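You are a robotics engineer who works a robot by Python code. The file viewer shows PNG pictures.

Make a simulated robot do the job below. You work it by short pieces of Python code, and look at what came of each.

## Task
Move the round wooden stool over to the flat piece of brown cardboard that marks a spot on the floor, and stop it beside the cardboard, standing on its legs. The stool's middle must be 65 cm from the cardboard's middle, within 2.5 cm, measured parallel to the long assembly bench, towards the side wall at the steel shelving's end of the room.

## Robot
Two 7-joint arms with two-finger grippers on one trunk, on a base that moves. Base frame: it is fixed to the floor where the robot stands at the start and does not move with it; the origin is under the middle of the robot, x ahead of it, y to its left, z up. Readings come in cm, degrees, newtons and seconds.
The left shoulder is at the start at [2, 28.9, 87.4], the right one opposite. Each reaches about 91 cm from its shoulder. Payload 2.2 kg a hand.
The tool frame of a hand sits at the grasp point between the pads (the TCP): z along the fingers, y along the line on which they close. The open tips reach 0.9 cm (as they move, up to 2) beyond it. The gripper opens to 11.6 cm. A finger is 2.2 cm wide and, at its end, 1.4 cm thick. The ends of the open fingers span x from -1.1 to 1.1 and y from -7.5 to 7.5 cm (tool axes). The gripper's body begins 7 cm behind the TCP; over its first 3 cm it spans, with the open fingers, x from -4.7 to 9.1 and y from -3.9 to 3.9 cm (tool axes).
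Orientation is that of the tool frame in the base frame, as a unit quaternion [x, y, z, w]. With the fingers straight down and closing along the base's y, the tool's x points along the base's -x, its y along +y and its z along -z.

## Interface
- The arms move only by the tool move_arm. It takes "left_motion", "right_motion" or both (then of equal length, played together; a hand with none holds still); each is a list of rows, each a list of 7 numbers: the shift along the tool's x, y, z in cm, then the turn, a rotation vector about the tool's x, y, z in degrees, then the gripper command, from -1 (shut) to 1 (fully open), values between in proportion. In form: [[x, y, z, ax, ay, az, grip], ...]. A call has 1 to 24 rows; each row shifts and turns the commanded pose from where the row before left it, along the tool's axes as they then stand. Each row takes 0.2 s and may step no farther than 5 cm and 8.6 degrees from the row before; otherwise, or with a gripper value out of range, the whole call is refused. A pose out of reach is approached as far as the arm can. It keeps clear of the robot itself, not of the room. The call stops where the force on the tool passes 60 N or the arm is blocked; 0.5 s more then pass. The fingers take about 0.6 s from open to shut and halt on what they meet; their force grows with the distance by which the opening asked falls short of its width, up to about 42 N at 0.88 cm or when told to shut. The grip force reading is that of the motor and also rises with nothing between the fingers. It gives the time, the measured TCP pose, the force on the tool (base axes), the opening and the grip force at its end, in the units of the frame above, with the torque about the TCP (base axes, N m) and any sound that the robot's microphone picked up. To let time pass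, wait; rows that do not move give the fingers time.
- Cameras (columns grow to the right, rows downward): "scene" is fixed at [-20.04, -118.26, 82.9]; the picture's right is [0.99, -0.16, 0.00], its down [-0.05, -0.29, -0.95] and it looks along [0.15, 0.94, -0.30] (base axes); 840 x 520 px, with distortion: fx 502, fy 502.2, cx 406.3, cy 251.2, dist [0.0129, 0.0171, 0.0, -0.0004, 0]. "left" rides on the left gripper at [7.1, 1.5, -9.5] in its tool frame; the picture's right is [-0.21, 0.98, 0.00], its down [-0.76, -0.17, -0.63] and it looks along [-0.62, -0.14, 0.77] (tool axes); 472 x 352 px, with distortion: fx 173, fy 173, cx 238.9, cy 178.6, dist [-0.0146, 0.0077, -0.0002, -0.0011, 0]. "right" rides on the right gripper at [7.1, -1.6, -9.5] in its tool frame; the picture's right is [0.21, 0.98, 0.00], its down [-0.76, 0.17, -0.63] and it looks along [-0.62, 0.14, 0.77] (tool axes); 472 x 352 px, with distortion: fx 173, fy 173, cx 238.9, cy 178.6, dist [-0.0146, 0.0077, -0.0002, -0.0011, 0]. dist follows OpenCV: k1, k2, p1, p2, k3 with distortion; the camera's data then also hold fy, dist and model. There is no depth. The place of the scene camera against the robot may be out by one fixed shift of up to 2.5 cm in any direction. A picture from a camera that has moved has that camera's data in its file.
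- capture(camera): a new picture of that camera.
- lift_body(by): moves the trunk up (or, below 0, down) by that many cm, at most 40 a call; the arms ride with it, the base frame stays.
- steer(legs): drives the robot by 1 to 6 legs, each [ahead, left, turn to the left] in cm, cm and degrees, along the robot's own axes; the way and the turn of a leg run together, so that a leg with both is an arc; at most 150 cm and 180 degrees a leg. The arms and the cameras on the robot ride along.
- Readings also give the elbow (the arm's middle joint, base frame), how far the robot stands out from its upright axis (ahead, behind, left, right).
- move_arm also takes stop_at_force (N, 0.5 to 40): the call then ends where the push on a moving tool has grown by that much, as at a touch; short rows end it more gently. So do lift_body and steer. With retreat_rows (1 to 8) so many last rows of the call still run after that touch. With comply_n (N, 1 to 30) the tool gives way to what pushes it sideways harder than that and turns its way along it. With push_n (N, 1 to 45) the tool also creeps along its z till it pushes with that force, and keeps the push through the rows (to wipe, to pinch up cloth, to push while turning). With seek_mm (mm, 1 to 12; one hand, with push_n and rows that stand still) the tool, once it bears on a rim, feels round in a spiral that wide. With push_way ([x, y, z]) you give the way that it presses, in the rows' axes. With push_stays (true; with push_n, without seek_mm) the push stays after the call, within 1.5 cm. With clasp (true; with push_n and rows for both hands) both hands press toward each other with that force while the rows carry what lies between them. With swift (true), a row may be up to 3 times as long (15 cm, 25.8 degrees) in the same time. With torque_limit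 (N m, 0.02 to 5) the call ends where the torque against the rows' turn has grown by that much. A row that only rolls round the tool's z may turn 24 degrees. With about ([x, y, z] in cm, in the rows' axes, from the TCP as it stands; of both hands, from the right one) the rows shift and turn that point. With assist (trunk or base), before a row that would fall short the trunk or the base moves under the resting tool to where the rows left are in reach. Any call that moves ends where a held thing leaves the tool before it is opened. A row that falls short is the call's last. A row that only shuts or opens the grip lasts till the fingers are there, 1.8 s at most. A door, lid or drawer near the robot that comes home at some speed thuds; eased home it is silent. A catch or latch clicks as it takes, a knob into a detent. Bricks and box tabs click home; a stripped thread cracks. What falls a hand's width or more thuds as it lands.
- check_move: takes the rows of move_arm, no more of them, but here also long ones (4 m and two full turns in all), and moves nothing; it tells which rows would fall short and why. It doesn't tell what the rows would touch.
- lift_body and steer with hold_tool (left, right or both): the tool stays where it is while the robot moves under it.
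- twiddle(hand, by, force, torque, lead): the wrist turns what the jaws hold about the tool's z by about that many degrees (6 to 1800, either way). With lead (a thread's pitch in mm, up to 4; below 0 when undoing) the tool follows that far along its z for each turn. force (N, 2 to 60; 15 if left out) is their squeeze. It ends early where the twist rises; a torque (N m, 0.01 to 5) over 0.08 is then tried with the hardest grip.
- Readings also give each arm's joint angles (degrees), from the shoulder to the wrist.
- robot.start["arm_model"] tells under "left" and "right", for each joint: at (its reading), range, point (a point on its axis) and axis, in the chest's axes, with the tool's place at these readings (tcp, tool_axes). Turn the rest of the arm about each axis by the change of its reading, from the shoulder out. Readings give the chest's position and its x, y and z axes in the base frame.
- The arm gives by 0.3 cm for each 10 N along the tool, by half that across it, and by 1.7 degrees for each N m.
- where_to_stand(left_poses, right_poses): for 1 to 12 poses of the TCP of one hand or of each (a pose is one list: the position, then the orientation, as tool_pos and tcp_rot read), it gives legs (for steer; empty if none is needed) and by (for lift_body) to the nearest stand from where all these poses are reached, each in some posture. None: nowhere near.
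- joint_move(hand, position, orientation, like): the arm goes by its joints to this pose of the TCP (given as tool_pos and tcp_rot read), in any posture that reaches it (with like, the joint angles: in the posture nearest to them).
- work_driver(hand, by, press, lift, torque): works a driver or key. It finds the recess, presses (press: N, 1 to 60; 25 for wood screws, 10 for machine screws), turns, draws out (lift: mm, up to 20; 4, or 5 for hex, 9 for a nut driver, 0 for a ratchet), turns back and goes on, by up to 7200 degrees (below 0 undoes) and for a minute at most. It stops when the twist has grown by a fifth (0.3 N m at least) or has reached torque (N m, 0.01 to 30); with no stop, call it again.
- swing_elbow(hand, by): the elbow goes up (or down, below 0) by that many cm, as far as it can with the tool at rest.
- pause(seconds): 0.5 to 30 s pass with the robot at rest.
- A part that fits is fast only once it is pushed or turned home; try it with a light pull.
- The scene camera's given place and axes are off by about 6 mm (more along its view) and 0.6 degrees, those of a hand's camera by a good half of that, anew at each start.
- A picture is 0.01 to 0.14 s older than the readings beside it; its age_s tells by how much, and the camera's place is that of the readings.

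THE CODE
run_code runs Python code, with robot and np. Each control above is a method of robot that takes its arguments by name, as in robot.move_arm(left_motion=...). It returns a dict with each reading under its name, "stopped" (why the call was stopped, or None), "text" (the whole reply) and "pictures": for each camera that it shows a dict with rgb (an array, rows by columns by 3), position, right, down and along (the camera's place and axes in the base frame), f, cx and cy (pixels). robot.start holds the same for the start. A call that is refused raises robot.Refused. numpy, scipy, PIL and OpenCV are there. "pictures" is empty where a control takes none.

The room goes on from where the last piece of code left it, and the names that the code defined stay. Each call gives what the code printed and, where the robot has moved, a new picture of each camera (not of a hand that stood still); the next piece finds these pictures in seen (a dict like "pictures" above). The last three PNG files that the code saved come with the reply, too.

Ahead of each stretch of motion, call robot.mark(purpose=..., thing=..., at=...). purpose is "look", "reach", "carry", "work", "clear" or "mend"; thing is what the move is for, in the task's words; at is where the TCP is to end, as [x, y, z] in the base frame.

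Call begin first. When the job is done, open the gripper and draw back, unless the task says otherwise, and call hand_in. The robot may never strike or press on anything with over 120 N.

Request:
begin()

```text
The code runs in /workdir/runs/start0.
time: 0.0
left_tool_pos: [45.83, 42.29, 56.73]
left_tcp_rot: [0.0, 1.0, 0.0, -0.001]
left_contact_force: [0.1, -1.0, 0.0]
left_wrist_torque: [0.01, 0.0, 0.02]
left_finger_gap: 11.43
left_finger_force: 0.1
left_joint angles: [130.9, 15.3, -9.4, 107.7, -7.4, -21.5, -10.7]
left_elbow: [30.35, 38.95, 107.89]
right_tool_pos: [32.48, -4.14, 48.42]
right_tcp_rot: [-0.001, 1.0, -0.001, -0.001]
right_contact_force: [0.5, -0.1, 1.3]
right_wrist_torque: [-0.03, 0.01, 0.03]
right_finger_gap: 11.42
right_finger_force: 0.0
right_joint angles: [107.3, -3.8, 41.2, 114.9, 86.1, 37.9, -67.2]
right_elbow: [37.09, -24.67, 95.92]
trunk travel left (down, up): [-1.7, 47.3]
robot x, y, heading: [-0.02, -0.43, -0.2]
stands out: [50.9, 30.2, 49.9, 35.2]
chest position: [0.46, 0.16, 87.24]
chest axes: [[1.0, 0.0, -0.0041], [0.0, 1.0, -0.0021], [0.0041, 0.0021, 1.0]]
at 0 s; pictures: scene, right, left
```

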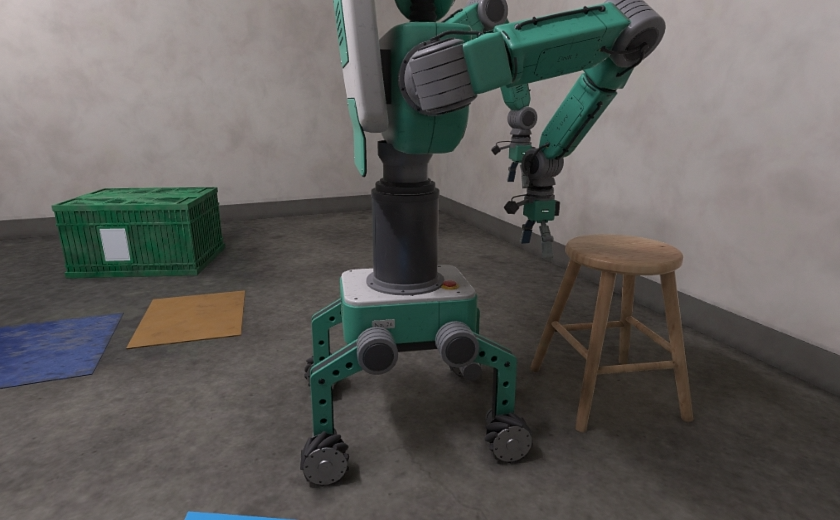

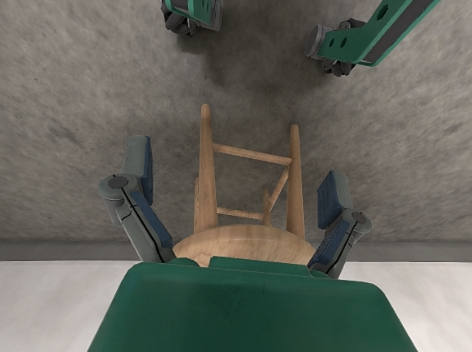

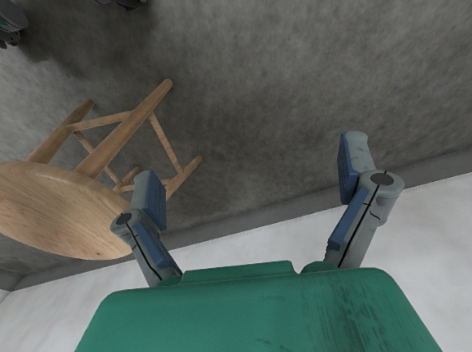

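```python
import cv2, json
from PIL import Image
S=robot.start
print(S.keys())
for k,v in S.items():
    if k not in('pictures',): print(k, v)
for k,p in S['pictures'].items():
    print(k,{a:b for a,b in p.items() if a!='rgb'})
    Image.fromarray(p['rgb']).save(f'start_{k}.png')
p=S['pictures']['scene']
Image.fromarray(p['rgb']).resize((1680,1040),Image.LANCZOS).save('s2.png')
```

```text
dict_keys(['stopped', 'text', 'time', 'left_tool_pos', 'left_tcp_rot', 'left_contact_force', 'left_wrist_torque', 'left_finger_gap', 'left_finger_force', 'left_joint angles', 'left_elbow', 'right_tool_pos', 'right_tcp_rot', 'right_contact_force', 'right_wrist_torque', 'right_finger_gap', 'right_finger_force', 'right_joint angles', 'right_elbow', 'trunk travel left (down, up)', 'robot x, y, heading', 'stands out', 'chest position', 'chest axes', 'pictures', 'arm_model'])
stopped None
text time: 0.0
left_tool_pos: [45.83, 42.29, 56.73]
left_tcp_rot: [0.0, 1.0, 0.0, -0.001]
left_contact_force: [0.1, -1.0, 0.0]
left_wrist_torque: [0.01, 0.0, 0.02]
left_finger_gap: 11.43
left_finger_force: 0.1
left_joint angles: [130.9, 15.3, -9.4, 107.7, -7.4, -21.5, -10.7]
left_elbow: [30.35, 38.95, 107.89]
right_tool_pos: [32.48, -4.14, 48.42]
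right_tcp_rot: [-0.001, 1.0, -0.001, -0.001]
right_contact_force: [0.5, -0.1, 1.3]
right_wrist_torque: [-0.03, 0.01, 0.03]
right_finger_gap: 11.42
right_finger_force: 0.0
right_joint angles: [107.3, -3.8, 41.2, 114.9, 86.1, 37.9, -67.2]
right_elbow: [37.09, -24.67, 95.92]
trunk travel left (down, up): [-1.7, 47.3]
robot x, y, heading: [-0.02, -0.43, -0.2]
stands out: [50.9, 30.2, 49.9, 35.2]
chest position: [0.46, 0.16, 87.24]
chest axes: [[1.0, 0.0, -0.0041], [0.0, 1.0, -0.0021], [0.0041, 0.0021, 1.0]]
time 0.0
left_tool_pos [45.83, 42.29, 56.73]
left_tcp_rot [0.0, 1.0, 0.0, -0.001]
left_contact_force [0.1, -1.0, 0.0]
left_wrist_torque [0.01, 0.0, 0.02]
left_finger_gap 11.43
left_finger_force 0.1
left_joint angles [130.9, 15.3, -9.4, 107.7, -7.4, -21.5, -10.7]
left_elbow [30.35, 38.95, 107.89]
right_tool_pos [32.48, -4.14, 48.42]
right_tcp_rot [-0.001, 1.0, -0.001, -0.001]
right_contact_force [0.5, -0.1, 1.3]
right_wrist_torque [-0.03, 0.01, 0.03]
right_finger_gap 11.42
right_finger_force 0.0
right_joint angles [107.3, -3.8, 41.2, 114.9, 86.1, 37.9, -67.2]
right_elbow [37.09, -24.67, 95.92]
trunk travel left (down, up) [-1.7, 47.3]
robot x, y, heading [-0.02, -0.43, -0.2]
stands out [50.9, 30.2, 49.9, 35.2]
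chest position [0.46, 0.16, 87.24]
chest axes [[1.0, 0.0, -0.0041], [0.0, 1.0, -0.0021], [0.0041, 0.0021, 1.0]]
arm_model {'left': {'at': [130.87, 15.28, -9.35, 107.69, -7.44, -21.49, -10.74], 'range': [[-66.0, 170.0], [-23.0, 147.0], [-147.0, 147.0], [2.0, 144.0], [-164.0, 164.0], [-115.0, 115.0], [-172.0, 172.0]], 'point': [[1.64, 21.38, 0.16], [1.64, 28.67, 0.17], [9.57, 31.54, 7.1], [30.02, 38.71, 20.86], [36.71, 40.41, 12.05], [45.09, 42.04, -9.15], [45.13, 42.06, -14.65]], 'axis': [[0.0, -1.0, -0.0021], [-0.6574, -0.0016, 0.7535], [-0.7269, -0.2622, -0.6348], [-0.3028, 0.9519, -0.0465], [-0.3664, -0.0712, 0.9277], [0.1863, -0.9825, -0.0018], [-0.0071, -0.0032, 1.0]], 'slides': [False, False, False, False, False, False, False], 'tcp': [45.23, 42.1, -29.91], 'tool_axes': [[-1.0, 0.0, -0.0071], [0.0, 1.0, 0.0032], [0.0071, 0.0032, -1.0]]}, 'right': {'at': [107.32, -3.81, 41.17, 114.93, 86.06, 37.94, -67.17], 'range': [[-66.0, 170.0], [-23.0, 147.0], [-147.0, 147.0], [2.0, 144.0], [-164.0, 164.0], [-115.0, 115.0], [-172.0, 172.0]], 'point': [[1.64, -21.75, 0.06], [1.64, -29.04, 0.05], [12.03, -28.32, 3.34], [36.85, -24.59, 8.73], [37.28, -17.41, 0.14], [31.96, -4.4, -17.87], [32.0, -4.38, -23.37]], 'axis': [[0.0, -1.0, -0.0021], [0.3016, 0.002, -0.9534], [0.9513, 0.0658, 0.3011], [-0.2463, 0.7498, 0.6142], [-0.2329, 0.5693, -0.7884], [-0.9216, -0.388, -0.0079], [0.0072, 0.0033, -1.0]], 'slides': [False, False, False, False, False, False, False], 'tcp': [32.11, -4.33, -38.63], 'tool_axes': [[-1.0, 0.0001, -0.0072], [0.0, 1.0, 0.0033], [0.0072, 0.0033, -1.0]]}}
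scene {'position': array([ -20.04, -118.26,   82.9 ]), 'right': array([ 0.9868, -0.1621,  0.    ]), 'down': array([-0.0483, -0.2943, -0.9545]), 'along': array([ 0.1547,  0.9419, -0.2982]), 'f': 502.0, 'cx': 406.3, 'cy': 251.2, 'fy': 502.2, 'dist': array([ 0.0129,  0.0171,  0.    , -0.0004,  0.    ]), 'model': 'radial', 'age_s': 0.035}
right {'position': array([25.47, -5.71, 57.88]), 'right': array([-2.143e-01,  9.767e-01, -6.000e-04]), 'down': array([0.7562, 0.1663, 0.6327]), 'along': array([ 0.6182,  0.1351, -0.7743]), 'f': 173.0, 'cx': 238.9, 'cy': 178.6, 'fy': 173.0, 'dist': array([-0.0146,  0.0077, -0.0002, -0.0011,  0.    ]), 'model': 'radial', 'age_s': 0.034}
left {'position': array([38.7 , 43.86, 66.26]), 'right': array([ 0.2136,  0.9769, -0.0013]), 'down': array([ 0.7573, -0.1647,  0.632 ]), 'along': array([ 0.6172, -0.1359, -0.775 ]), 'f': 173.0, 'cx': 238.9, 'cy': 178.6, 'fy': 173.0, 'dist': array([-0.0146,  0.0077, -0.0002, -0.0011,  0.    ]), 'model': 'radial', 'age_s': 0.024}
at 0 s; pictures: start_right.png, start_left.png, s2.png
```

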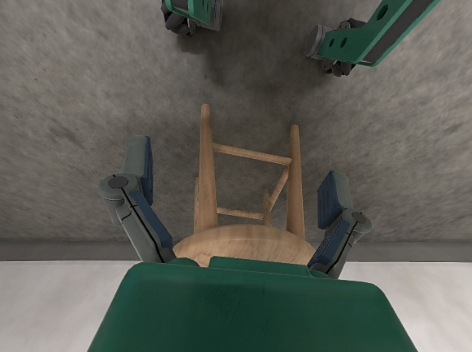

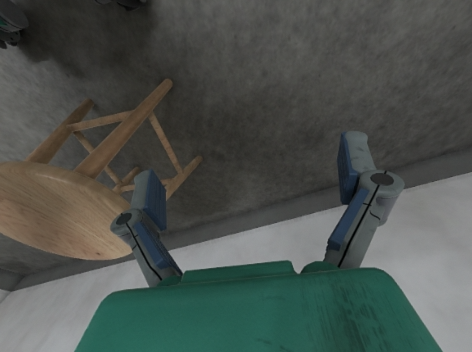

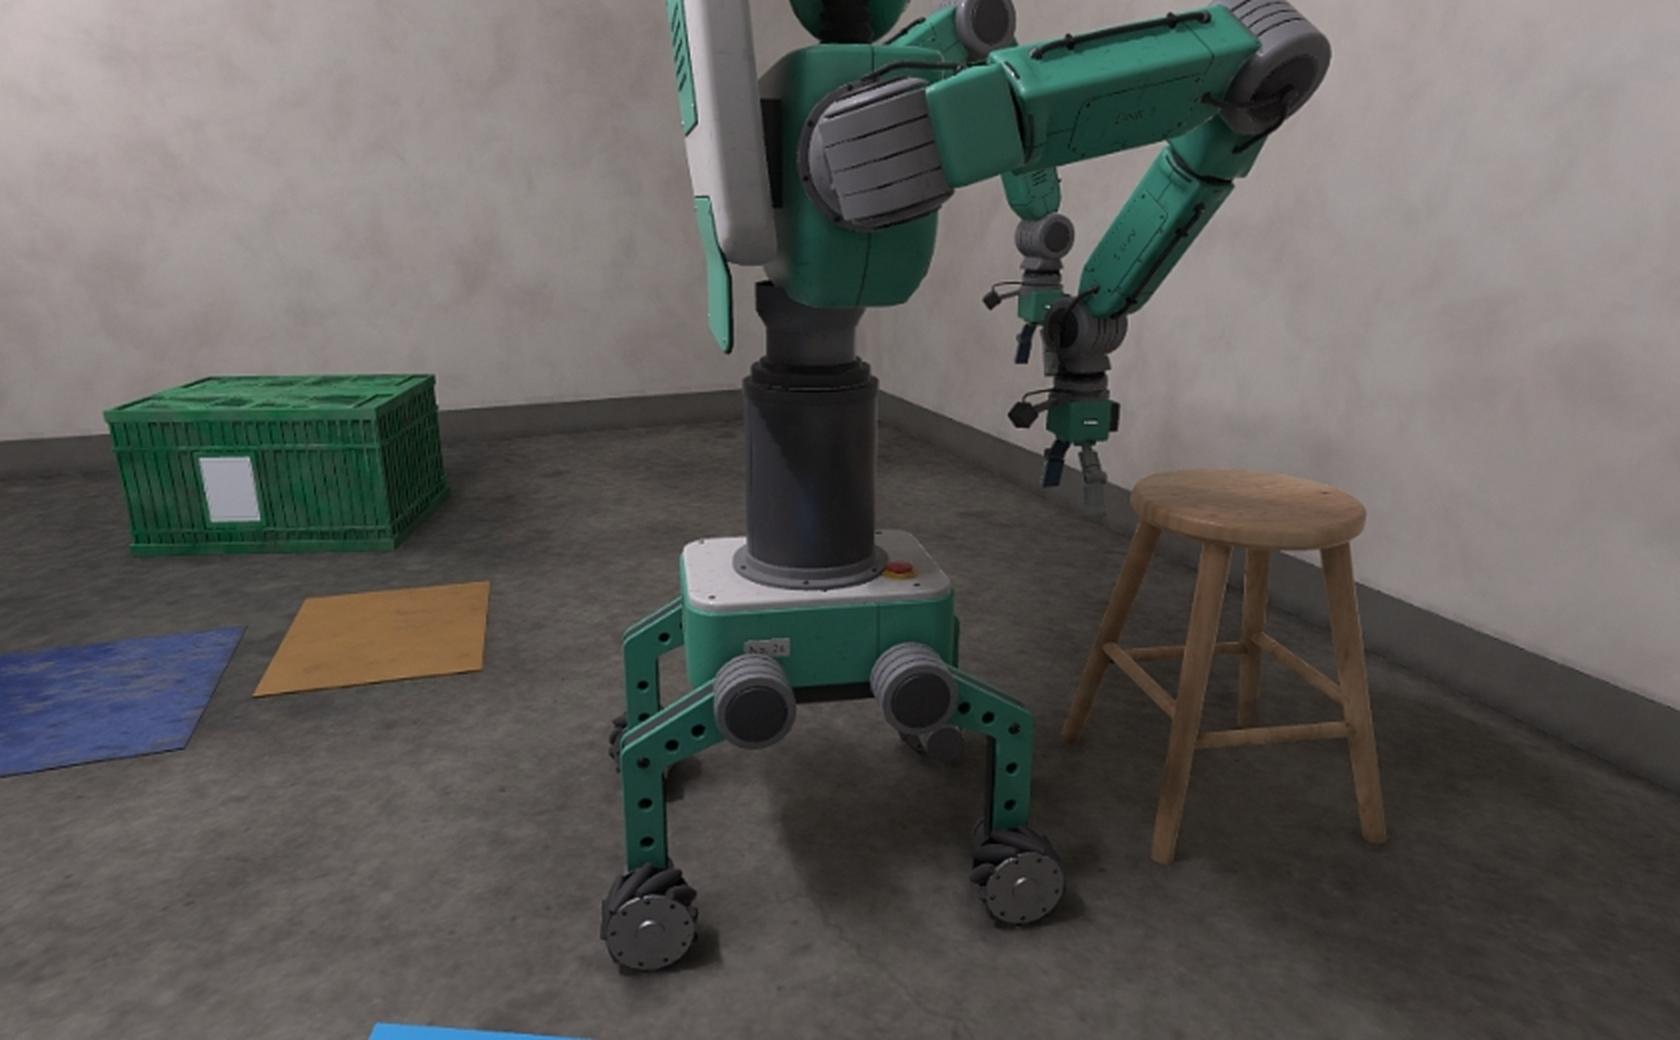

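```python
from scipy.spatial.transform import Rotation as R
def Kd(p): return np.array([[p['f'],0,p['cx']],[0,p.get('fy',p['f']),p['cy']],[0,0,1.]]), np.array(p['dist'],float)
def ray(p,u,v):
    K,d=Kd(p)
    x,y=cv2.undistortPointsIter(np.array([[[u,v]]],float),K,d,None,None,(3,100,1e-10))[0,0]
    r=np.array(p['right'])*x+np.array(p['down'])*y+np.array(p['along'])
    return np.array(p['position'],float), r/np.linalg.norm(r)
def onz(p,u,v,z=0):
    o,r=ray(p,u,v); return o+r*(z-o[2])/r[2]
def proj(p,P):
    K,d=Kd(p)
    P=np.atleast_2d(P).astype(float)-np.array(p['position'])
    M=np.array([p['right'],p['down'],p['along']])
    c=P@M.T
    return cv2.projectPoints(c,np.zeros(3),np.zeros(3),K,d)[0][:,0]
def crop(p,x0,y0,x1,y1,s,name,grid=True):
    im=p['rgb'] if isinstance(p,dict) else p
    c=cv2.resize(im[y0:y1,x0:x1],None,fx=s,fy=s,interpolation=cv2.INTER_CUBIC).copy()
    if grid:
        st=10 if (x1-x0)<200 else 20
        for x in range((x0//st+1)*st,x1,st):
            X=int((x-x0+.5)*s); cv2.line(c,(X,0),(X,6),(255,255,0),1); cv2.putText(c,str(x),(X-12,18),0,.35,(255,255,0),1)
        for y in range((y0//st+1)*st,y1,st):
            Y=int((y-y0+.5)*s); cv2.line(c,(0,Y),(6,Y),(255,255,0),1); cv2.putText(c,str(y),(8,Y+4),0,.35,(255,255,0),1)
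    Image.fromarray(c).save(name)
np.set_printoptions(precision=2,suppress=True)
sc=S['pictures']['scene']
for n,uv in dict(c1=(152,299),c2=(244.5,290.5),c3=(240.5,334.5),c4=(126.5,348),b1=(123,313),b2=(92,374),crate1=(66,277),crate2=(196,274),crate3=(224,247),f1=(534,370),f2=(581,430),f3=(687,420),f4=(624,362),wall1=(0,238),wall2=(370,209),wall3=(440,212),wall4=(839,396),blue=(188,512)).items():
    print(n,onz(sc,*uv))
crop(sc,510,215,710,445,5,'a.png')
crop(sc,110,275,260,365,8,'b.png')
```

```text
c1 [-94.1   94.16   0.  ]
c2 [-57.07  97.7    0.  ]
c3 [-52.46  53.77   0.  ]
c4 [-89.11  49.85   0.  ]
b1 [-100.83   80.91    0.  ]
b2 [-93.45  33.81   0.  ]
crate1 [-141.96  129.35    0.  ]
crate2 [-83.06 123.66   0.  ]
crate3 [-77.85 168.25   0.  ]
f1 [42.33 13.33  0.  ]
f2 [ 42.42 -16.53   0.  ]
f3 [ 72.23 -16.89   0.  ]
f4 [73.06 13.45  0.  ]
wall1 [-211.03  208.68    0.  ]
wall2 [ 13.2  253.76   0.  ]
wall3 [ 63.24 235.27   0.  ]
wall4 [122.28 -12.91   0.  ]
blue [-51.03 -27.89   0.  ]
at 0 s; pictures: a.png, b.png
```

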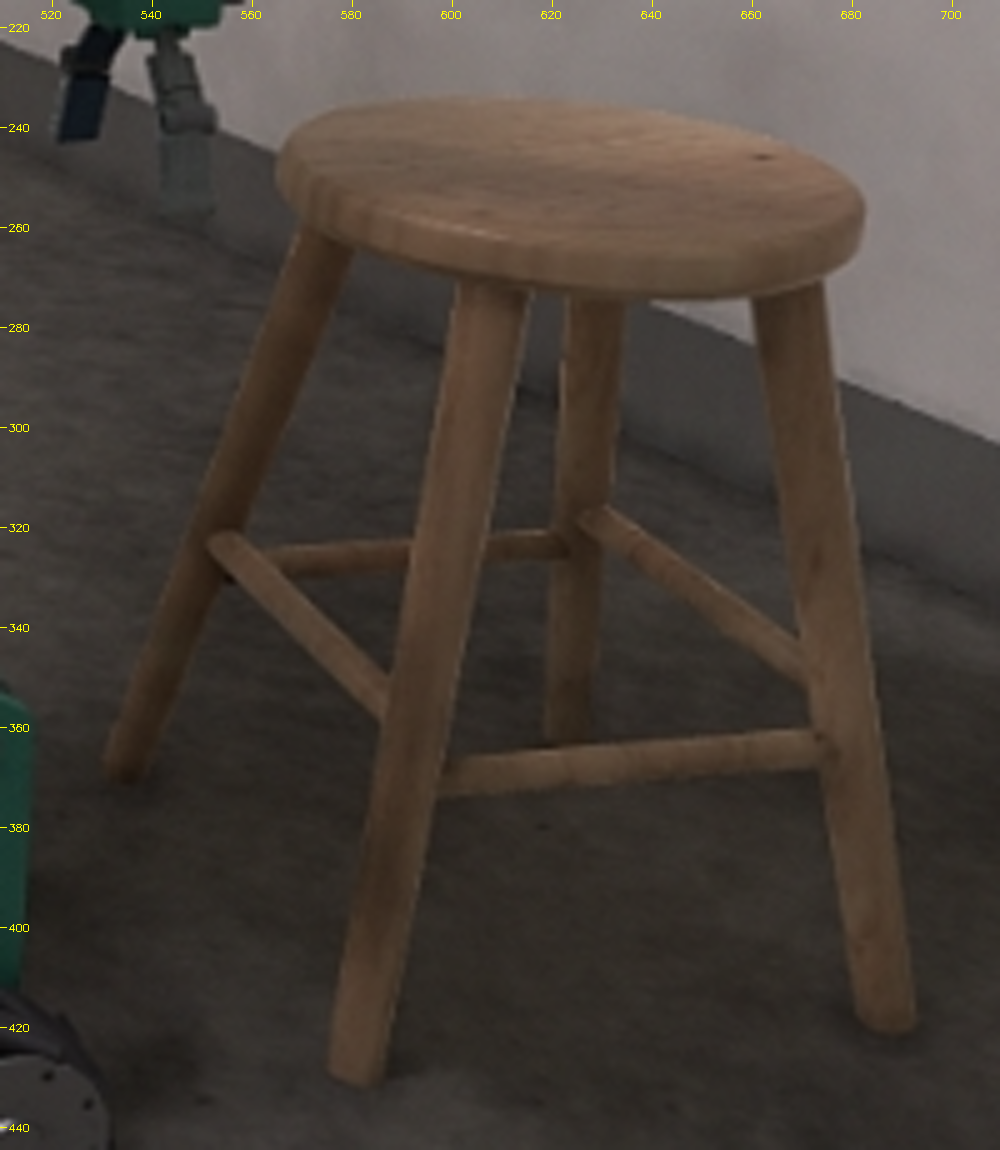

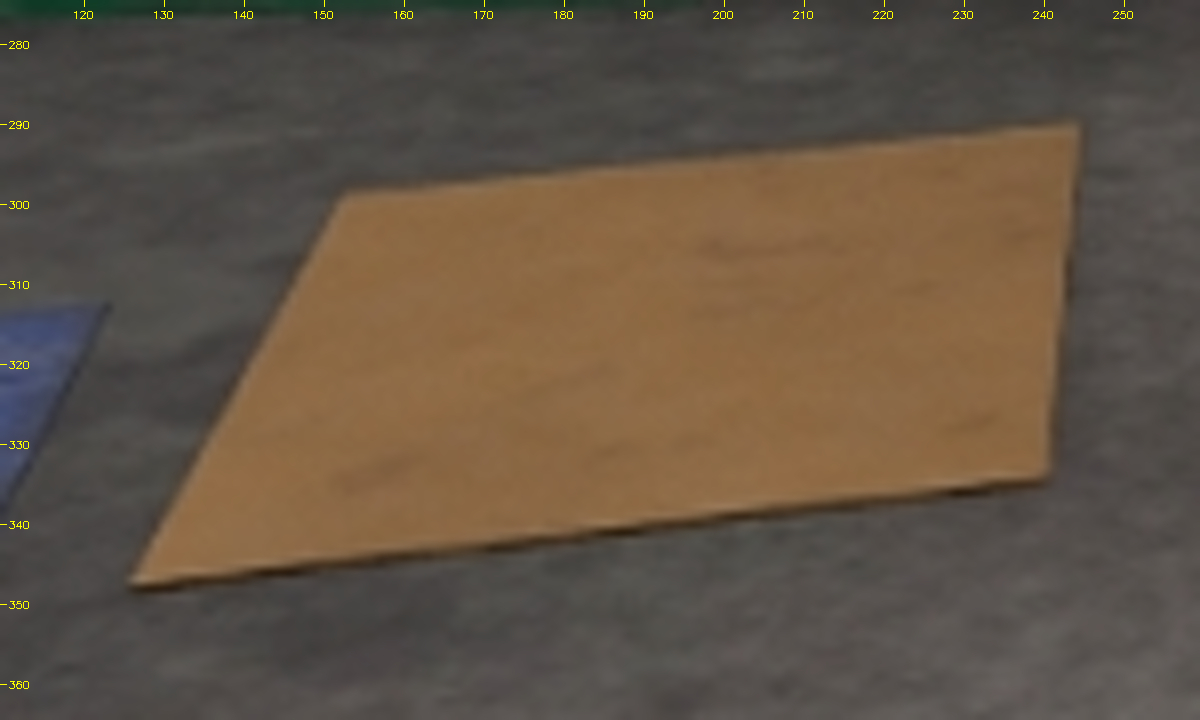

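```python
L0=S['pictures']['left'];R0=S['pictures']['right']
crop(L0,0,65,215,275,5,'a.png')
crop(R0,160,90,330,280,6,'b.png')
crop(sc,485,90,585,270,6,'c.png')
```

```text
at 0 s; pictures: a.png, b.png, c.png
```

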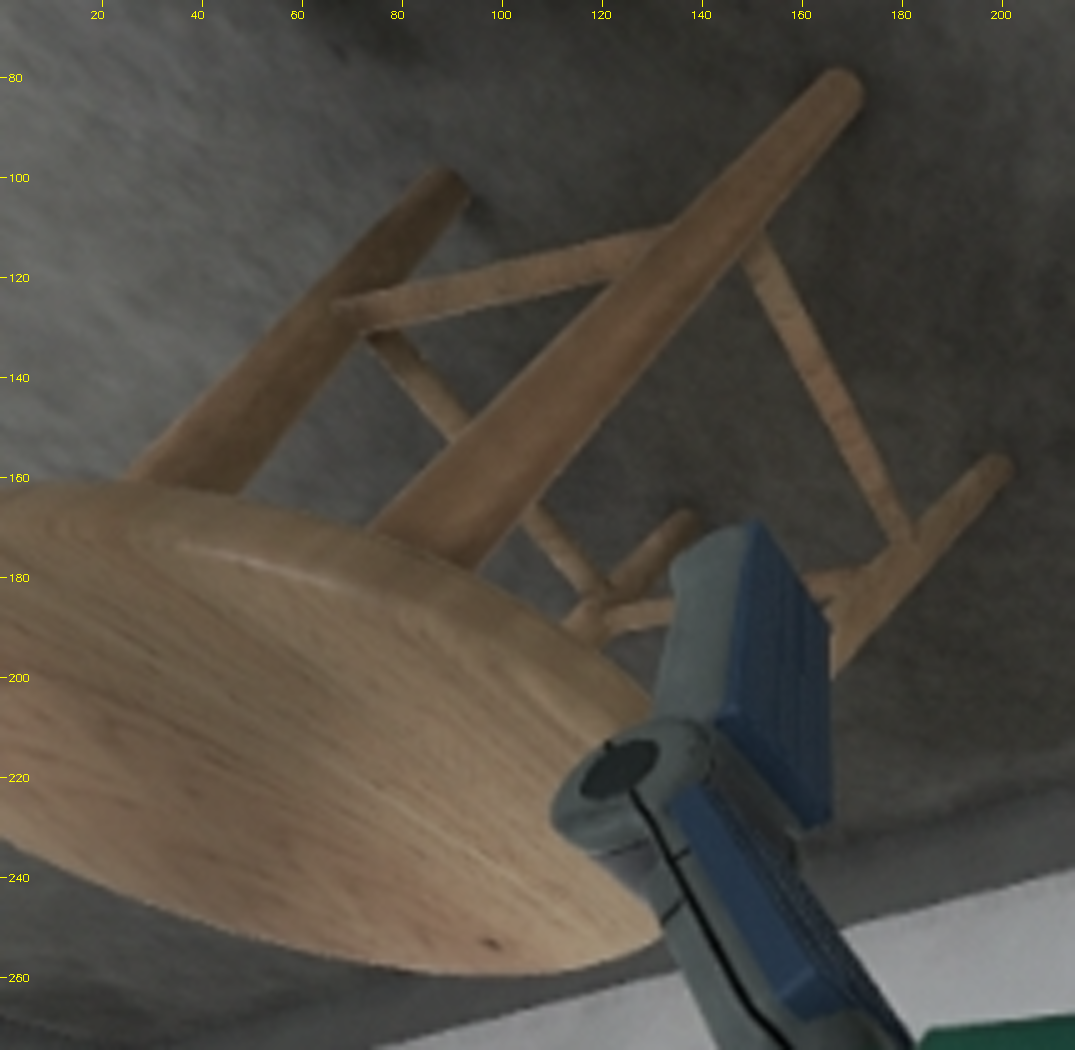

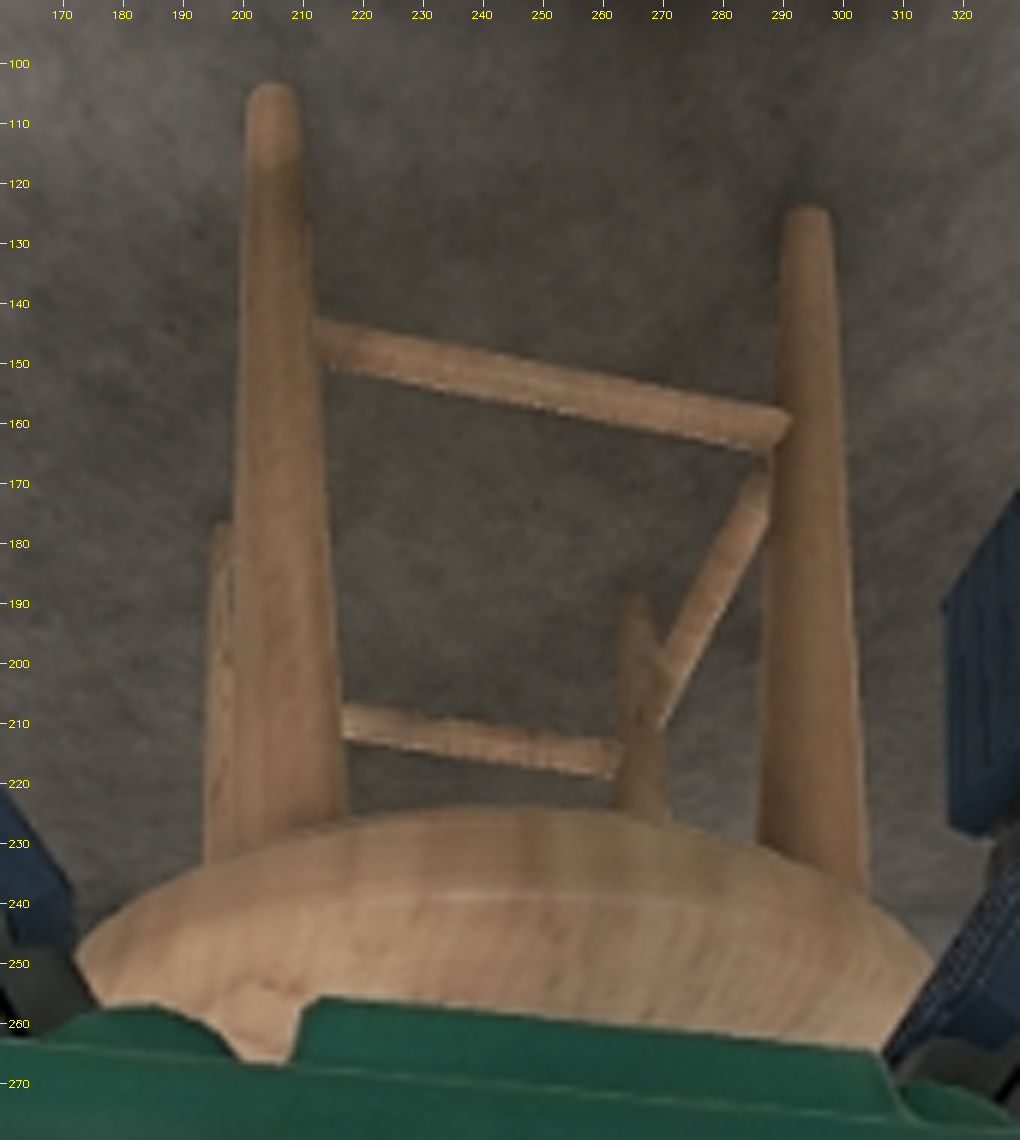

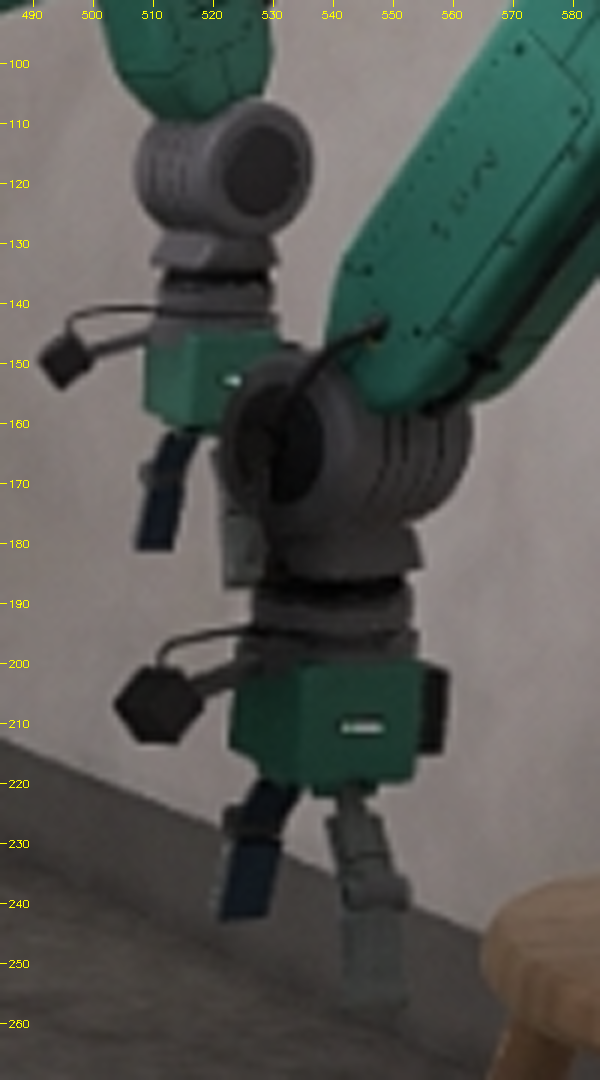

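```python
from scipy.optimize import least_squares
print('R',onz(R0,205,107),onz(R0,294,127),onz(R0,265.5,190),onz(R0,198,179))
print('L',onz(L0,89.5,102.5),onz(L0,167.5,83),onz(L0,198.5,158.5),onz(L0,137,169))
def tri(obs):
    A=np.zeros((3,3));b=np.zeros(3)
    for p,u,v in obs:
        o,r=ray(p,u,v);M=np.eye(3)-np.outer(r,r);A+=M;b+=M@o
    X=np.linalg.solve(A,b)
    return X,[proj(p,X)[0]-[u,v] for p,u,v in obs]
print('knot',tri([(L0,97.8,253.3),(sc,662.5,245.8)]))
for h in('left','right'):
    P=np.array(S[h+'_tool_pos']);Q=R.from_quat(S[h+'_tcp_rot'])
    print(h,proj(sc,P+Q.apply([[0,5.72,.9],[0,-5.72,.9],[0,-7.1,.9]])))
# seat silhouette
sil=[(sc,[(565,249),(570,240.5),(585,235.3),(605,233.6),(630,235.3),(655,240),(675,247.3),(682.5,257),(679,267),(655,274.2),(630,274),(597,268.8),(575,261.5)]),
     (L0,[(5,161.3),(20,160.5),(60,166.5),(100,181.5),(125,200),(128,254),(105,259.2),(80,257.7),(50,251.5),(20,241.3),(2,233.5)]),
     (R0,[(175,246),(190,235.3),(220,225.5),(245,223.3),(280,228.7),(308,242)])]
def seatpts(x):
    cx,cy,r,zt,th=x[:5]
    a=np.linspace(0,2*np.pi,180,endpoint=False);out=[]
    e=0.7
    for t in np.linspace(0,np.pi/2,4):
        for z in (zt-e+e*np.sin(t),zt-th+e-e*np.sin(t)):
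            rr=r-e+e*np.cos(t)
            out.append(np.c_[cx+rr*np.cos(a),cy+rr*np.sin(a),np.full(len(a),z)])
    return np.vstack(out)
def res(x):
    out=[]
    for p,pts in sil:
        P=seatpts(x)
        if p is sc: P=P-x[5:8]
        h=cv2.convexHull(proj(p,P).astype(np.float32))
        out+=[cv2.pointPolygonTest(h,(float(u),float(v)),True) for u,v in pts]
    return np.r_[out,x[5:8]/1.5]
f=least_squares(res,[57.5,-1.6,15,45,3.5,.1,.1,.1],diff_step=1e-3,x_scale=1,jac='3-point');print(f.x,f.fun)
```

```text
R [ 44.82 -12.71   0.  ] [44.9  18.17  0.  ] [75.64 17.7   0.  ] [ 75.7  -12.86   0.  ]
L [ 44.83 -13.39   0.  ] [45.1  17.43  0.  ] [76.14 16.91  0.  ] [ 75.46 -13.73   0.  ]
knot (array([71.2 ,  0.84, 44.01]), [array([ 1.13, -4.41]), array([ 2.29, -3.14])])
left [[515.59 175.68]
 [528.46 181.02]
 [530.13 181.72]]
right [[529.96 235.83]
 [548.84 248.37]
 [551.35 250.04]]
[60.1   2.52 14.42 45.34  3.11  0.67  0.61  2.24] [-1.14  0.89  0.73  0.13  0.08  0.05 -0.2  -0.47  0.18  0.31  0.33  0.35
 -0.22  0.62  0.69  0.57 -0.34  0.7  -0.31 -0.1   0.24  0.17 -0.1  -0.72
  0.91  0.29 -0.73 -1.22 -0.47 -0.55  0.45  0.4   1.49]
at 0 s; pictures: none, as the robot has not moved
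```

```python
def adj(p,d):
    q=dict(p);Q=R.from_rotvec(np.radians(d[3:6]))
    q['position']=np.array(p['position'])+d[:3]
    for k in('right','down','along'):q[k]=Q.apply(np.array(p[k],float))
    return q
def hulldist(pts2,uv):
    h=cv2.convexHull(pts2.astype(np.float32),returnPoints=False)[:,0]
    A=pts2[h];B=np.roll(A,-1,0);D=B-A;N=np.c_[D[:,1],-D[:,0]];N/=np.linalg.norm(N,axis=1)[:,None]
    if ((A.mean(0)-A[0])@N[0])>0:N=-N
    return [np.max(((np.array(q)-A)*N).sum(1)) for q in uv]
def res(x):
    c=adj(sc,x[7:13]);l=adj(L0,x[13:19]);r=adj(R0,x[19:25]);out=[]
    P=seatpts(x)
    for p,(_,pts) in zip((c,l,r),sil): out+=list(np.array(hulldist(proj(p,P),pts))/.6)
    a=np.radians(x[6]+np.array([135,225,315,45]));F=np.c_[x[0]+x[5]*np.cos(a),x[1]+x[5]*np.sin(a),np.zeros(4)]
    out+=list((proj(c,F)-[(535,368.5),(581,429),(687,418.7),(623,361.5)]).ravel())
    out+=list((proj(l,F)-[(167.5,83),(89.5,102.5),(137,169),(198.5,158.5)]).ravel())
    out+=list((proj(r,F)-[(294,127),(205,107),(198,179),(265.5,190)]).ravel())
    k=[x[25],x[26],x[3]]
    out+=list((proj(c,k)[0]-[662.5,245.8])/.5)+list((proj(l,k)[0]-[97.8,253.3])/.5)
    for h,uv in(('left',[(510.3,181),(524.7,187.3)]),('right',[(525,242.7),(547,257.3)])):
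        T=np.array(S[h+'_tool_pos'])+R.from_quat(S[h+'_tcp_rot']).apply([[0,5.72,.9],[0,-7.1,.9]])
        out+=list((proj(c,T)-uv).ravel())
    return np.r_[out,x[7:10]/1.6,x[10:13]/.5,x[13:16]/.25,x[16:19]/.25,x[19:22]/.25,x[22:25]/.25]
x0=np.r_[60.2,2.3,14.4,45.3,3.1,21.8,0,np.zeros(18),71,1]
f=least_squares(res,x0);X0=f.x
print('stool',X0[:7],'\nscene',X0[7:13],'\nL',X0[13:19],'\nR',X0[19:25],X0[25:]);print(f.fun)
scA=adj(sc,X0[7:13])
C=np.array([onz(scA,*uv,.4) for uv in[(152.2,298.6),(244.6,289.7),(240.6,333.4),(125.6,347.3)]]);print(C,C.mean(0),np.linalg.norm(C-np.roll(C,1,0),axis=1))
for n,uv in dict(b1=(123,313),b2=(92,374),crate1=(66,277),crate2=(196,274),crate3=(224,247),wall1=(0,238),wall2=(370,209),wall3=(440,212),wall4=(839,396),blue=(188,512)).items(): print(n,onz(scA,*uv))
def gpose(side,a,c=X0[:2],rr=12.2,z=43.7,back=0):
    s=1 if side=='left' else -1
    a=np.radians(a);Z=np.array([np.sin(a),-s*np.cos(a),0]);Xv=np.array([-np.cos(a),-s*np.sin(a),0]);Y=np.cross(Z,Xv)
    return np.array([c[0],c[1]+s*rr,z])-back*Z,R.from_matrix(np.c_[Xv,Y,Z])
def pl(P): return list(P[0])+list(P[1].as_quat())
for a in(0,15,25,35):
    r=robot.where_to_stand(left_poses=[pl(gpose('left',a)),pl(gpose('left',a,back=8))],right_poses=[pl(gpose('right',a)),pl(gpose('right',a,back=8))]);print(a,r['text'])
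```

```text
stool [60.6   2.4  14.47 44.74  2.99 21.71 -0.67] 
scene [ 1.18  1.4   0.8   0.42  0.18 -0.31] 
L [ 0.22 -0.03 -0.21  0.28 -0.    0.12] 
R [ 0.05 -0.23 -0.12  0.08 -0.13 -0.19] [71.75  1.3 ]
[ 0.85 -1.65 -0.76  0.24  0.15 -0.11 -0.16 -0.07 -0.42  0.23  0.08 -0.35
  0.09  0.19  0.01 -0.03  1.19 -0.73  0.79  0.41 -0.28 -0.29  0.13  1.21
 -0.56 -0.68  0.25  0.75 -0.63  0.   -0.8   0.74 -0.36 -0.1   0.26 -0.58
 -0.21  0.15  0.27  0.22 -0.4  -0.13 -0.09  0.45  0.21 -0.26 -0.34  0.79
  0.45  0.48  0.13 -0.12  0.22  0.38 -0.37  0.17 -0.1   0.79  0.78  0.58
  0.88  0.5   0.35  0.42 -0.22  0.51  0.74  0.88  0.5   0.83  0.35 -0.63
  0.89 -0.11 -0.83  1.14 -0.    0.49  0.21 -0.94 -0.48  0.3  -0.52 -0.76]
[[-94.02 102.74   0.4 ]
 [-55.97 106.48   0.4 ]
 [-51.36  60.59   0.4 ]
 [-89.28  56.65   0.4 ]] [-72.66  81.61   0.4 ] [46.33 38.24 46.12 38.13]
b1 [-101.26   89.5     0.  ]
b2 [-93.59  40.21   0.  ]
crate1 [-144.12  141.18    0.  ]
crate2 [-82.9  134.25   0.  ]
crate3 [-77.49 181.46   0.  ]
wall1 [-217.22  227.18    0.  ]
wall2 [ 17.66 271.33   0.  ]
wall3 [ 69.38 250.45   0.  ]
wall4 [125.73 -10.25   0.  ]
blue [-50.18 -23.99   0.  ]
0 legs: [[15.0, 0.0, 0.0]]
by: 0.0
15 legs: [[15.0, 0.0, 0.0]]
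by: 0.0
25 legs: [[15.0, 0.0, 0.0]]
by: 0.0
35 legs: [[15.0, 0.0, 0.0]]
by: 0.0
at 0 s; pictures: scene
```

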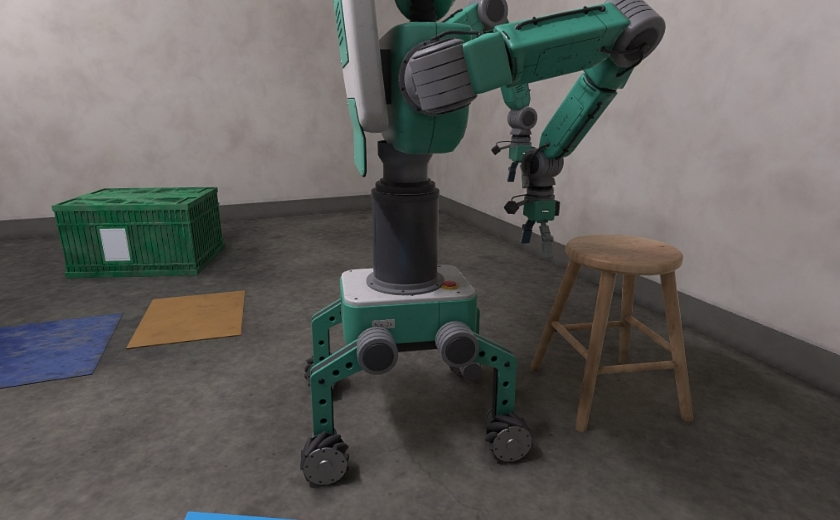

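```python
from scipy.spatial.transform import Slerp
AM=S['arm_model']
def fk(h,q,st=S,pts=False):
    m=AM[h];Rm=np.eye(3);t=np.zeros(3);J=[]
    for i in range(7):
        p=np.array(m['point'][i]);J.append(Rm@p+t)
        Ri=R.from_rotvec(np.array(m['axis'][i])*np.radians(q[i]-m['at'][i])).as_matrix()
        t=t+Rm@(p-Ri@p);Rm=Rm@Ri
    Cx=np.array(st['chest axes']).T;c=np.array(st['chest position'])
    P=Cx@(Rm@np.array(m['tcp'])+t)+c;Q=R.from_matrix(Cx@Rm@np.array(m['tool_axes']).T)
    return (P,Q,np.array(J)@Cx.T+c) if pts else (P,Q)
def ik(h,T,q0,st=S):
    rg=np.array(AM[h]['range'])
    def r(q):
        P,Q=fk(h,q,st);return np.r_[P-T[0],np.degrees((Q.inv()*T[1]).as_rotvec())*.5,(q-q0)*.003]
    f=least_squares(r,np.clip(q0,rg[:,0]+1,rg[:,1]-1),bounds=(rg[:,0],rg[:,1]));return f.x,np.linalg.norm(f.fun[:6])
def cur(st,h): return np.array(st[h+'_tool_pos']),R.from_quat(st[h+'_tcp_rot'])
def rows(P0,poses,grips):
    out=[];p,q=P0
    if np.isscalar(grips):grips=[grips]*len(poses)
    for (p1,q1),g in zip(poses,grips):
        out.append([float(v) for v in np.r_[q.inv().apply(p1-p),np.degrees((q.inv()*q1).as_rotvec()),g]]);p,q=p1,q1
    return out
for dx in(0,4,7):
  for a in(15,25,35):
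    c=X0[:2]-[dx,0]
    print(dx,a,[ik(h,gpose(h,a,c),np.array(AM[h]['at'])) for h in('left','right')])
    r=robot.check_move(**{h+'_motion':rows(cur(S,h),[gpose(h,a,c,back=7),gpose(h,a,c)],1) for h in('left','right')});print('   ',r['text'])
```

```text
0 15 [(array([ 60.28,  16.95,  50.82,  32.07,  49.6 , -72.06, -52.28]), np.float64(0.009818059490084149)), (array([ 63.56,  11.08,  37.68,  34.31,  64.84, -71.02, -56.65]), np.float64(0.012282664433316139))]
    every row is in reach
0 25 [(array([ 61.81,  23.67,  55.37,  48.82,  56.73, -59.58, -64.65]), np.float64(0.0042885849622871265)), (array([ 65.01,  17.44,  46.09,  49.76,  69.37, -59.68, -69.73]), np.float64(0.006406196235115544))]
    every row is in reach
0 35 [(array([ 61.66,  27.17,  57.63,  59.38,  69.79, -52.4 , -79.14]), np.float64(0.004319741779154461)), (array([ 63.04,  21.94,  54.4 ,  59.63,  77.52, -51.58, -83.96]), np.float64(0.004111737854472697))]
    every row is in reach
4 15 [(array([ 63.37,  24.53,  51.11,  50.52,  50.29, -65.9 , -61.76]), np.float64(0.004631130132016671)), (array([ 66.74,  17.94,  41.45,  51.85,  62.94, -65.66, -66.72]), np.float64(0.006635379759504263))]
    every row is in reach
4 25 [(array([ 62.94,  28.99,  54.54,  61.41,  59.63, -56.85, -73.26]), np.float64(0.003795550349020657)), (array([ 65.39,  23.05,  48.86,  62.16,  69.4 , -56.46, -78.39]), np.float64(0.004558813774350198))]
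    every row is in reach
4 35 [(array([ 63.46,  30.56,  53.36,  69.61,  76.14, -53.69, -88.19]), np.float64(0.004790886104549701)), (array([ 62.03,  26.74,  56.42,  69.82,  79.07, -50.24, -92.49]), np.float64(0.0032375654467436364))]
    every row is in reach
7 15 [(array([ 64.31,  28.5 ,  50.86,  59.92,  51.1 , -62.95, -67.37]), np.float64(0.0038137237707841967)), (array([ 67.48,  21.86,  43.08,  61.04,  62.42, -62.69, -72.56]), np.float64(0.005239048649846701))]
    every row is in reach
7 25 [(array([ 63.45,  32.03,  53.29,  68.94,  62.03, -55.82, -79.19]), np.float64(0.003954926121442676)), (array([ 64.93,  26.55,  50.28,  69.62,  69.78, -54.63, -84.13]), np.float64(0.0038379927611599837))]
    every row is in reach
7 35 [(array([ 64.77,  32.25,  49.74,  76.06,  80.33, -55.58, -94.22]), np.float64(0.005053302688602129)), (array([ 60.98,  29.71,  57.22,  76.26,  80.42, -49.85, -98.31]), np.float64(0.0029366260697418502))]
    every row is in reach
at 0 s; pictures: scene
```

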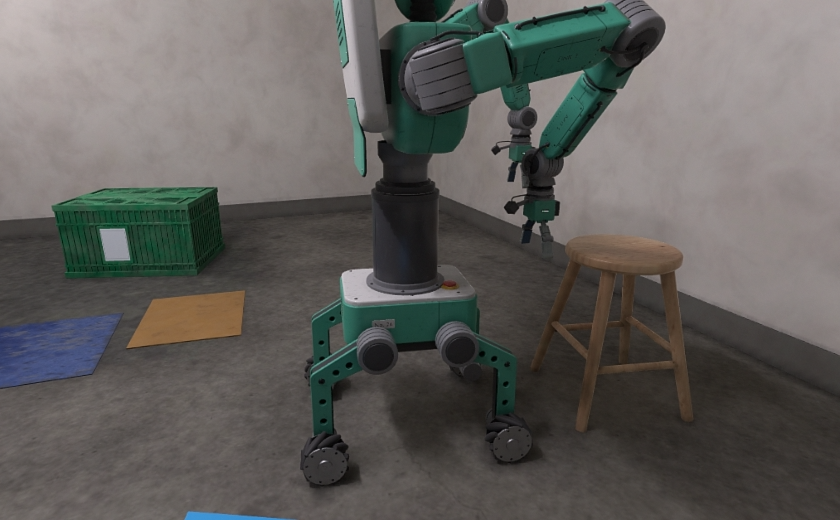

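```python
crop(L0,0,220,130,352,7,'a.png')
print(onz(L0,22,275),onz(L0,0,268),onz(L0,471,148),onz(R0,0,240),onz(R0,471,242))
def floormap(pics,x0=-250,x1=200,y0=-250,y1=280,s=2,z=0):
    xs=np.arange(x0,x1,1/s);ys=np.arange(y1,y0,-1/s);G=np.stack(np.meshgrid(xs,ys),-1).reshape(-1,2);G=np.c_[G,np.full(len(G),z)]
    out=np.zeros((len(ys),len(xs),3),np.uint8)
    for p in pics:
        c=(G-p['position'])@np.array([p['right'],p['down'],p['along']]).T
        zz=np.where(c[:,2]>1,c[:,2],1);x=c[:,0]/zz;y=c[:,1]/zz;r2=x*x+y*y;k1,k2,p1,p2,_=p['dist'];k=1+k1*r2+k2*r2*r2
        u=p['f']*(x*k+2*p1*x*y+p2*(r2+2*x*x))+p['cx'];v=p['fy']*(y*k+p1*(r2+2*y*y)+2*p2*x*y)+p['cy']
        H,W=p['rgb'].shape[:2];ok=((c[:,2]>1)&(u>=0)&(u<W-1)&(v>=0)&(v<H-1)&(r2<4)).reshape(out.shape[:2])
        im=cv2.remap(p['rgb'],u.reshape(ok.shape).astype(np.float32),v.reshape(ok.shape).astype(np.float32),cv2.INTER_LINEAR)
        out[ok]=im[ok]
    st=50 if x1-x0>200 else 10
    for x in range(-(-x0//st)*st,x1,st):
        for y in range(-(-y0//st)*st,y1,st):
            cv2.drawMarker(out,(int((x-x0)*s),int((y1-y)*s)),(255,255,0),0,5,1)
        cv2.putText(out,str(x),(int((x-x0)*s)-10,12),0,.4,(255,255,0))
    for y in range(-(-y0//st)*st,y1,st):cv2.putText(out,str(y),(2,int((y1-y)*s)),0,.4,(255,255,0))
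    return out
Image.fromarray(floormap([L0,R0,scA])).save('b.png')
```

```text
[ 159.96 -183.6     0.  ] [ 144.13 -186.3     0.  ] [ 96.19 134.12   0.  ] [ 149.69 -126.43    0.  ] [ 90.3  155.59  -0.  ]
at 0 s; pictures: a.png, b.png
```

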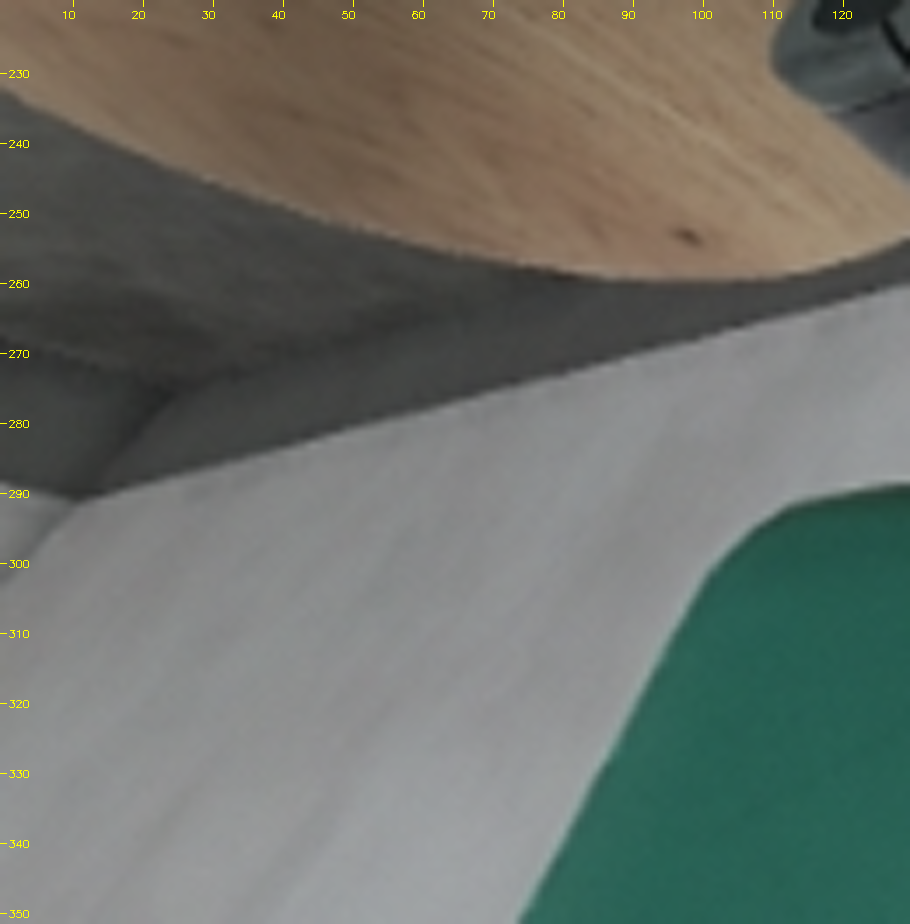

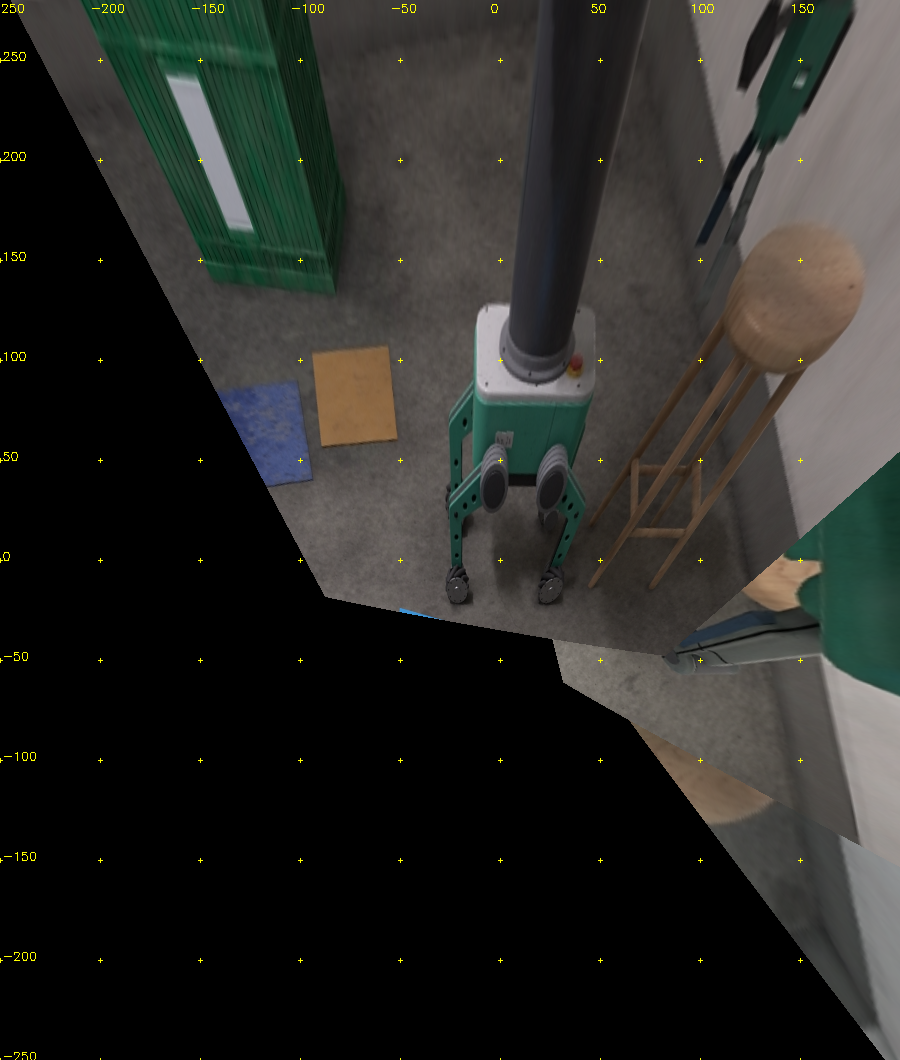

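```python
def ease(n,k=.25):
    t=(np.arange(n)+.5)/n;v=np.minimum(1,np.minimum(t,1-t)/k);return np.cumsum(v)/v.sum()
def bez(P,s):
    P=[np.array(p,float) for p in P]
    while len(P)>1:P=[a*(1-s)+b*s for a,b in zip(P,P[1:])]
    return P[0]
def path(A,B,n,ctrl=()):
    sl=Slerp([0,1],R.concatenate([A[1],B[1]]))
    return [(bez([A[0],*ctrl,B[0]],s),sl(min(s,1))) for s in ease(n)]
C0=np.array([60.5,2.4]);ZG=43.4;AG=25
pre={h:gpose(h,AG,C0,z=ZG,back=7) for h in('left','right')}
pa={'left':path(cur(S,'left'),pre['left'],16,[(51,35,46)]),'right':path(cur(S,'right'),pre['right'],16,[(33,-19,48),(50,-30,43.4)])}
box=np.array([[x,y,z] for x in(-1.1,1.1) for y in(-7.5,0,7.5) for z in(.9,-4)]+[[x,y,z] for x in(-4.7,2,9.1) for y in(-3.9,3.9) for z in(-7,-12)])
for h in pa:
    print(h,[round(float(np.min(np.linalg.norm((p+q.apply(box))[:,:2]-C0,axis=1))-14.5),1) for p,q in pa[h]])
mv={h+'_motion':rows(cur(S,h),pa[h],list(1-.5*ease(16))) for h in pa}
for k,v in mv.items(): v=np.array(v);print(np.linalg.norm(v[:,:3],axis=1).max(),np.linalg.norm(v[:,3:6],axis=1).max())
ck=robot.check_move(**mv);print(ck['text'])
if 'every row is in reach' in ck['text']:
    robot.mark(purpose='reach',thing='round wooden stool',at=[float(v) for v in pre['right'][0]])
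    r1=robot.move_arm(**mv);print(r1['text'])
```

```text
left [20.4, 19.8, 18.8, 17.5, 16.0, 14.5, 13.1, 11.8, 10.4, 9.1, 7.6, 6.1, 4.8, 3.9, 3.3, 3.1]
right [9.0, 9.2, 9.7, 10.5, 10.6, 10.1, 9.7, 9.4, 9.2, 8.9, 8.3, 7.3, 5.8, 4.4, 3.5, 3.1]
2.45798824597288 7.725779995614392
3.483431018298019 7.736912673292606
every row is in reach
time: 4.7
left_tool_pos: [57.49, 21.1, 43.6]
left_tcp_rot: [0.153, -0.69, 0.691, -0.152]
left_contact_force: [0.7, 0.8, -0.2]
left_wrist_torque: [-0.02, -0.02, 0.0]
left_finger_gap: 8.49
left_finger_force: 0.0
left_joint angles: [53.5, 36.2, 75.5, 56.4, 34.9, -56.4, -59.6]
left_elbow: [26.41, 48.03, 68.1]
right_tool_pos: [57.6, -16.26, 43.33]
right_tcp_rot: [0.156, 0.691, 0.689, 0.154]
right_contact_force: [0.6, -0.9, 1.1]
right_wrist_torque: [0.02, 0.03, 0.02]
right_finger_gap: 8.55
right_finger_force: 0.1
right_joint angles: [56.5, 32.2, 69.1, 58.7, 44.3, -53.3, -65.9]
right_elbow: [28.24, -45.79, 68.77]
left joints allow a turn about the tool's z of: [140.0, -240.0]
right joints allow a turn about the tool's z of: [240.0, -140.0]
trunk travel left (down, up): [-1.7, 47.3]
robot x, y, heading: [-0.02, -0.43, -0.2]
stands out: [59.3, 30.2, 55.2, 53.5]
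chest position: [0.33, -0.0, 87.4]
chest axes: [[1.0, 0.0, -0.0043], [0.0, 1.0, -0.0003], [0.0043, 0.0003, 1.0]]
at 5 s; pictures: scene, right, left
```

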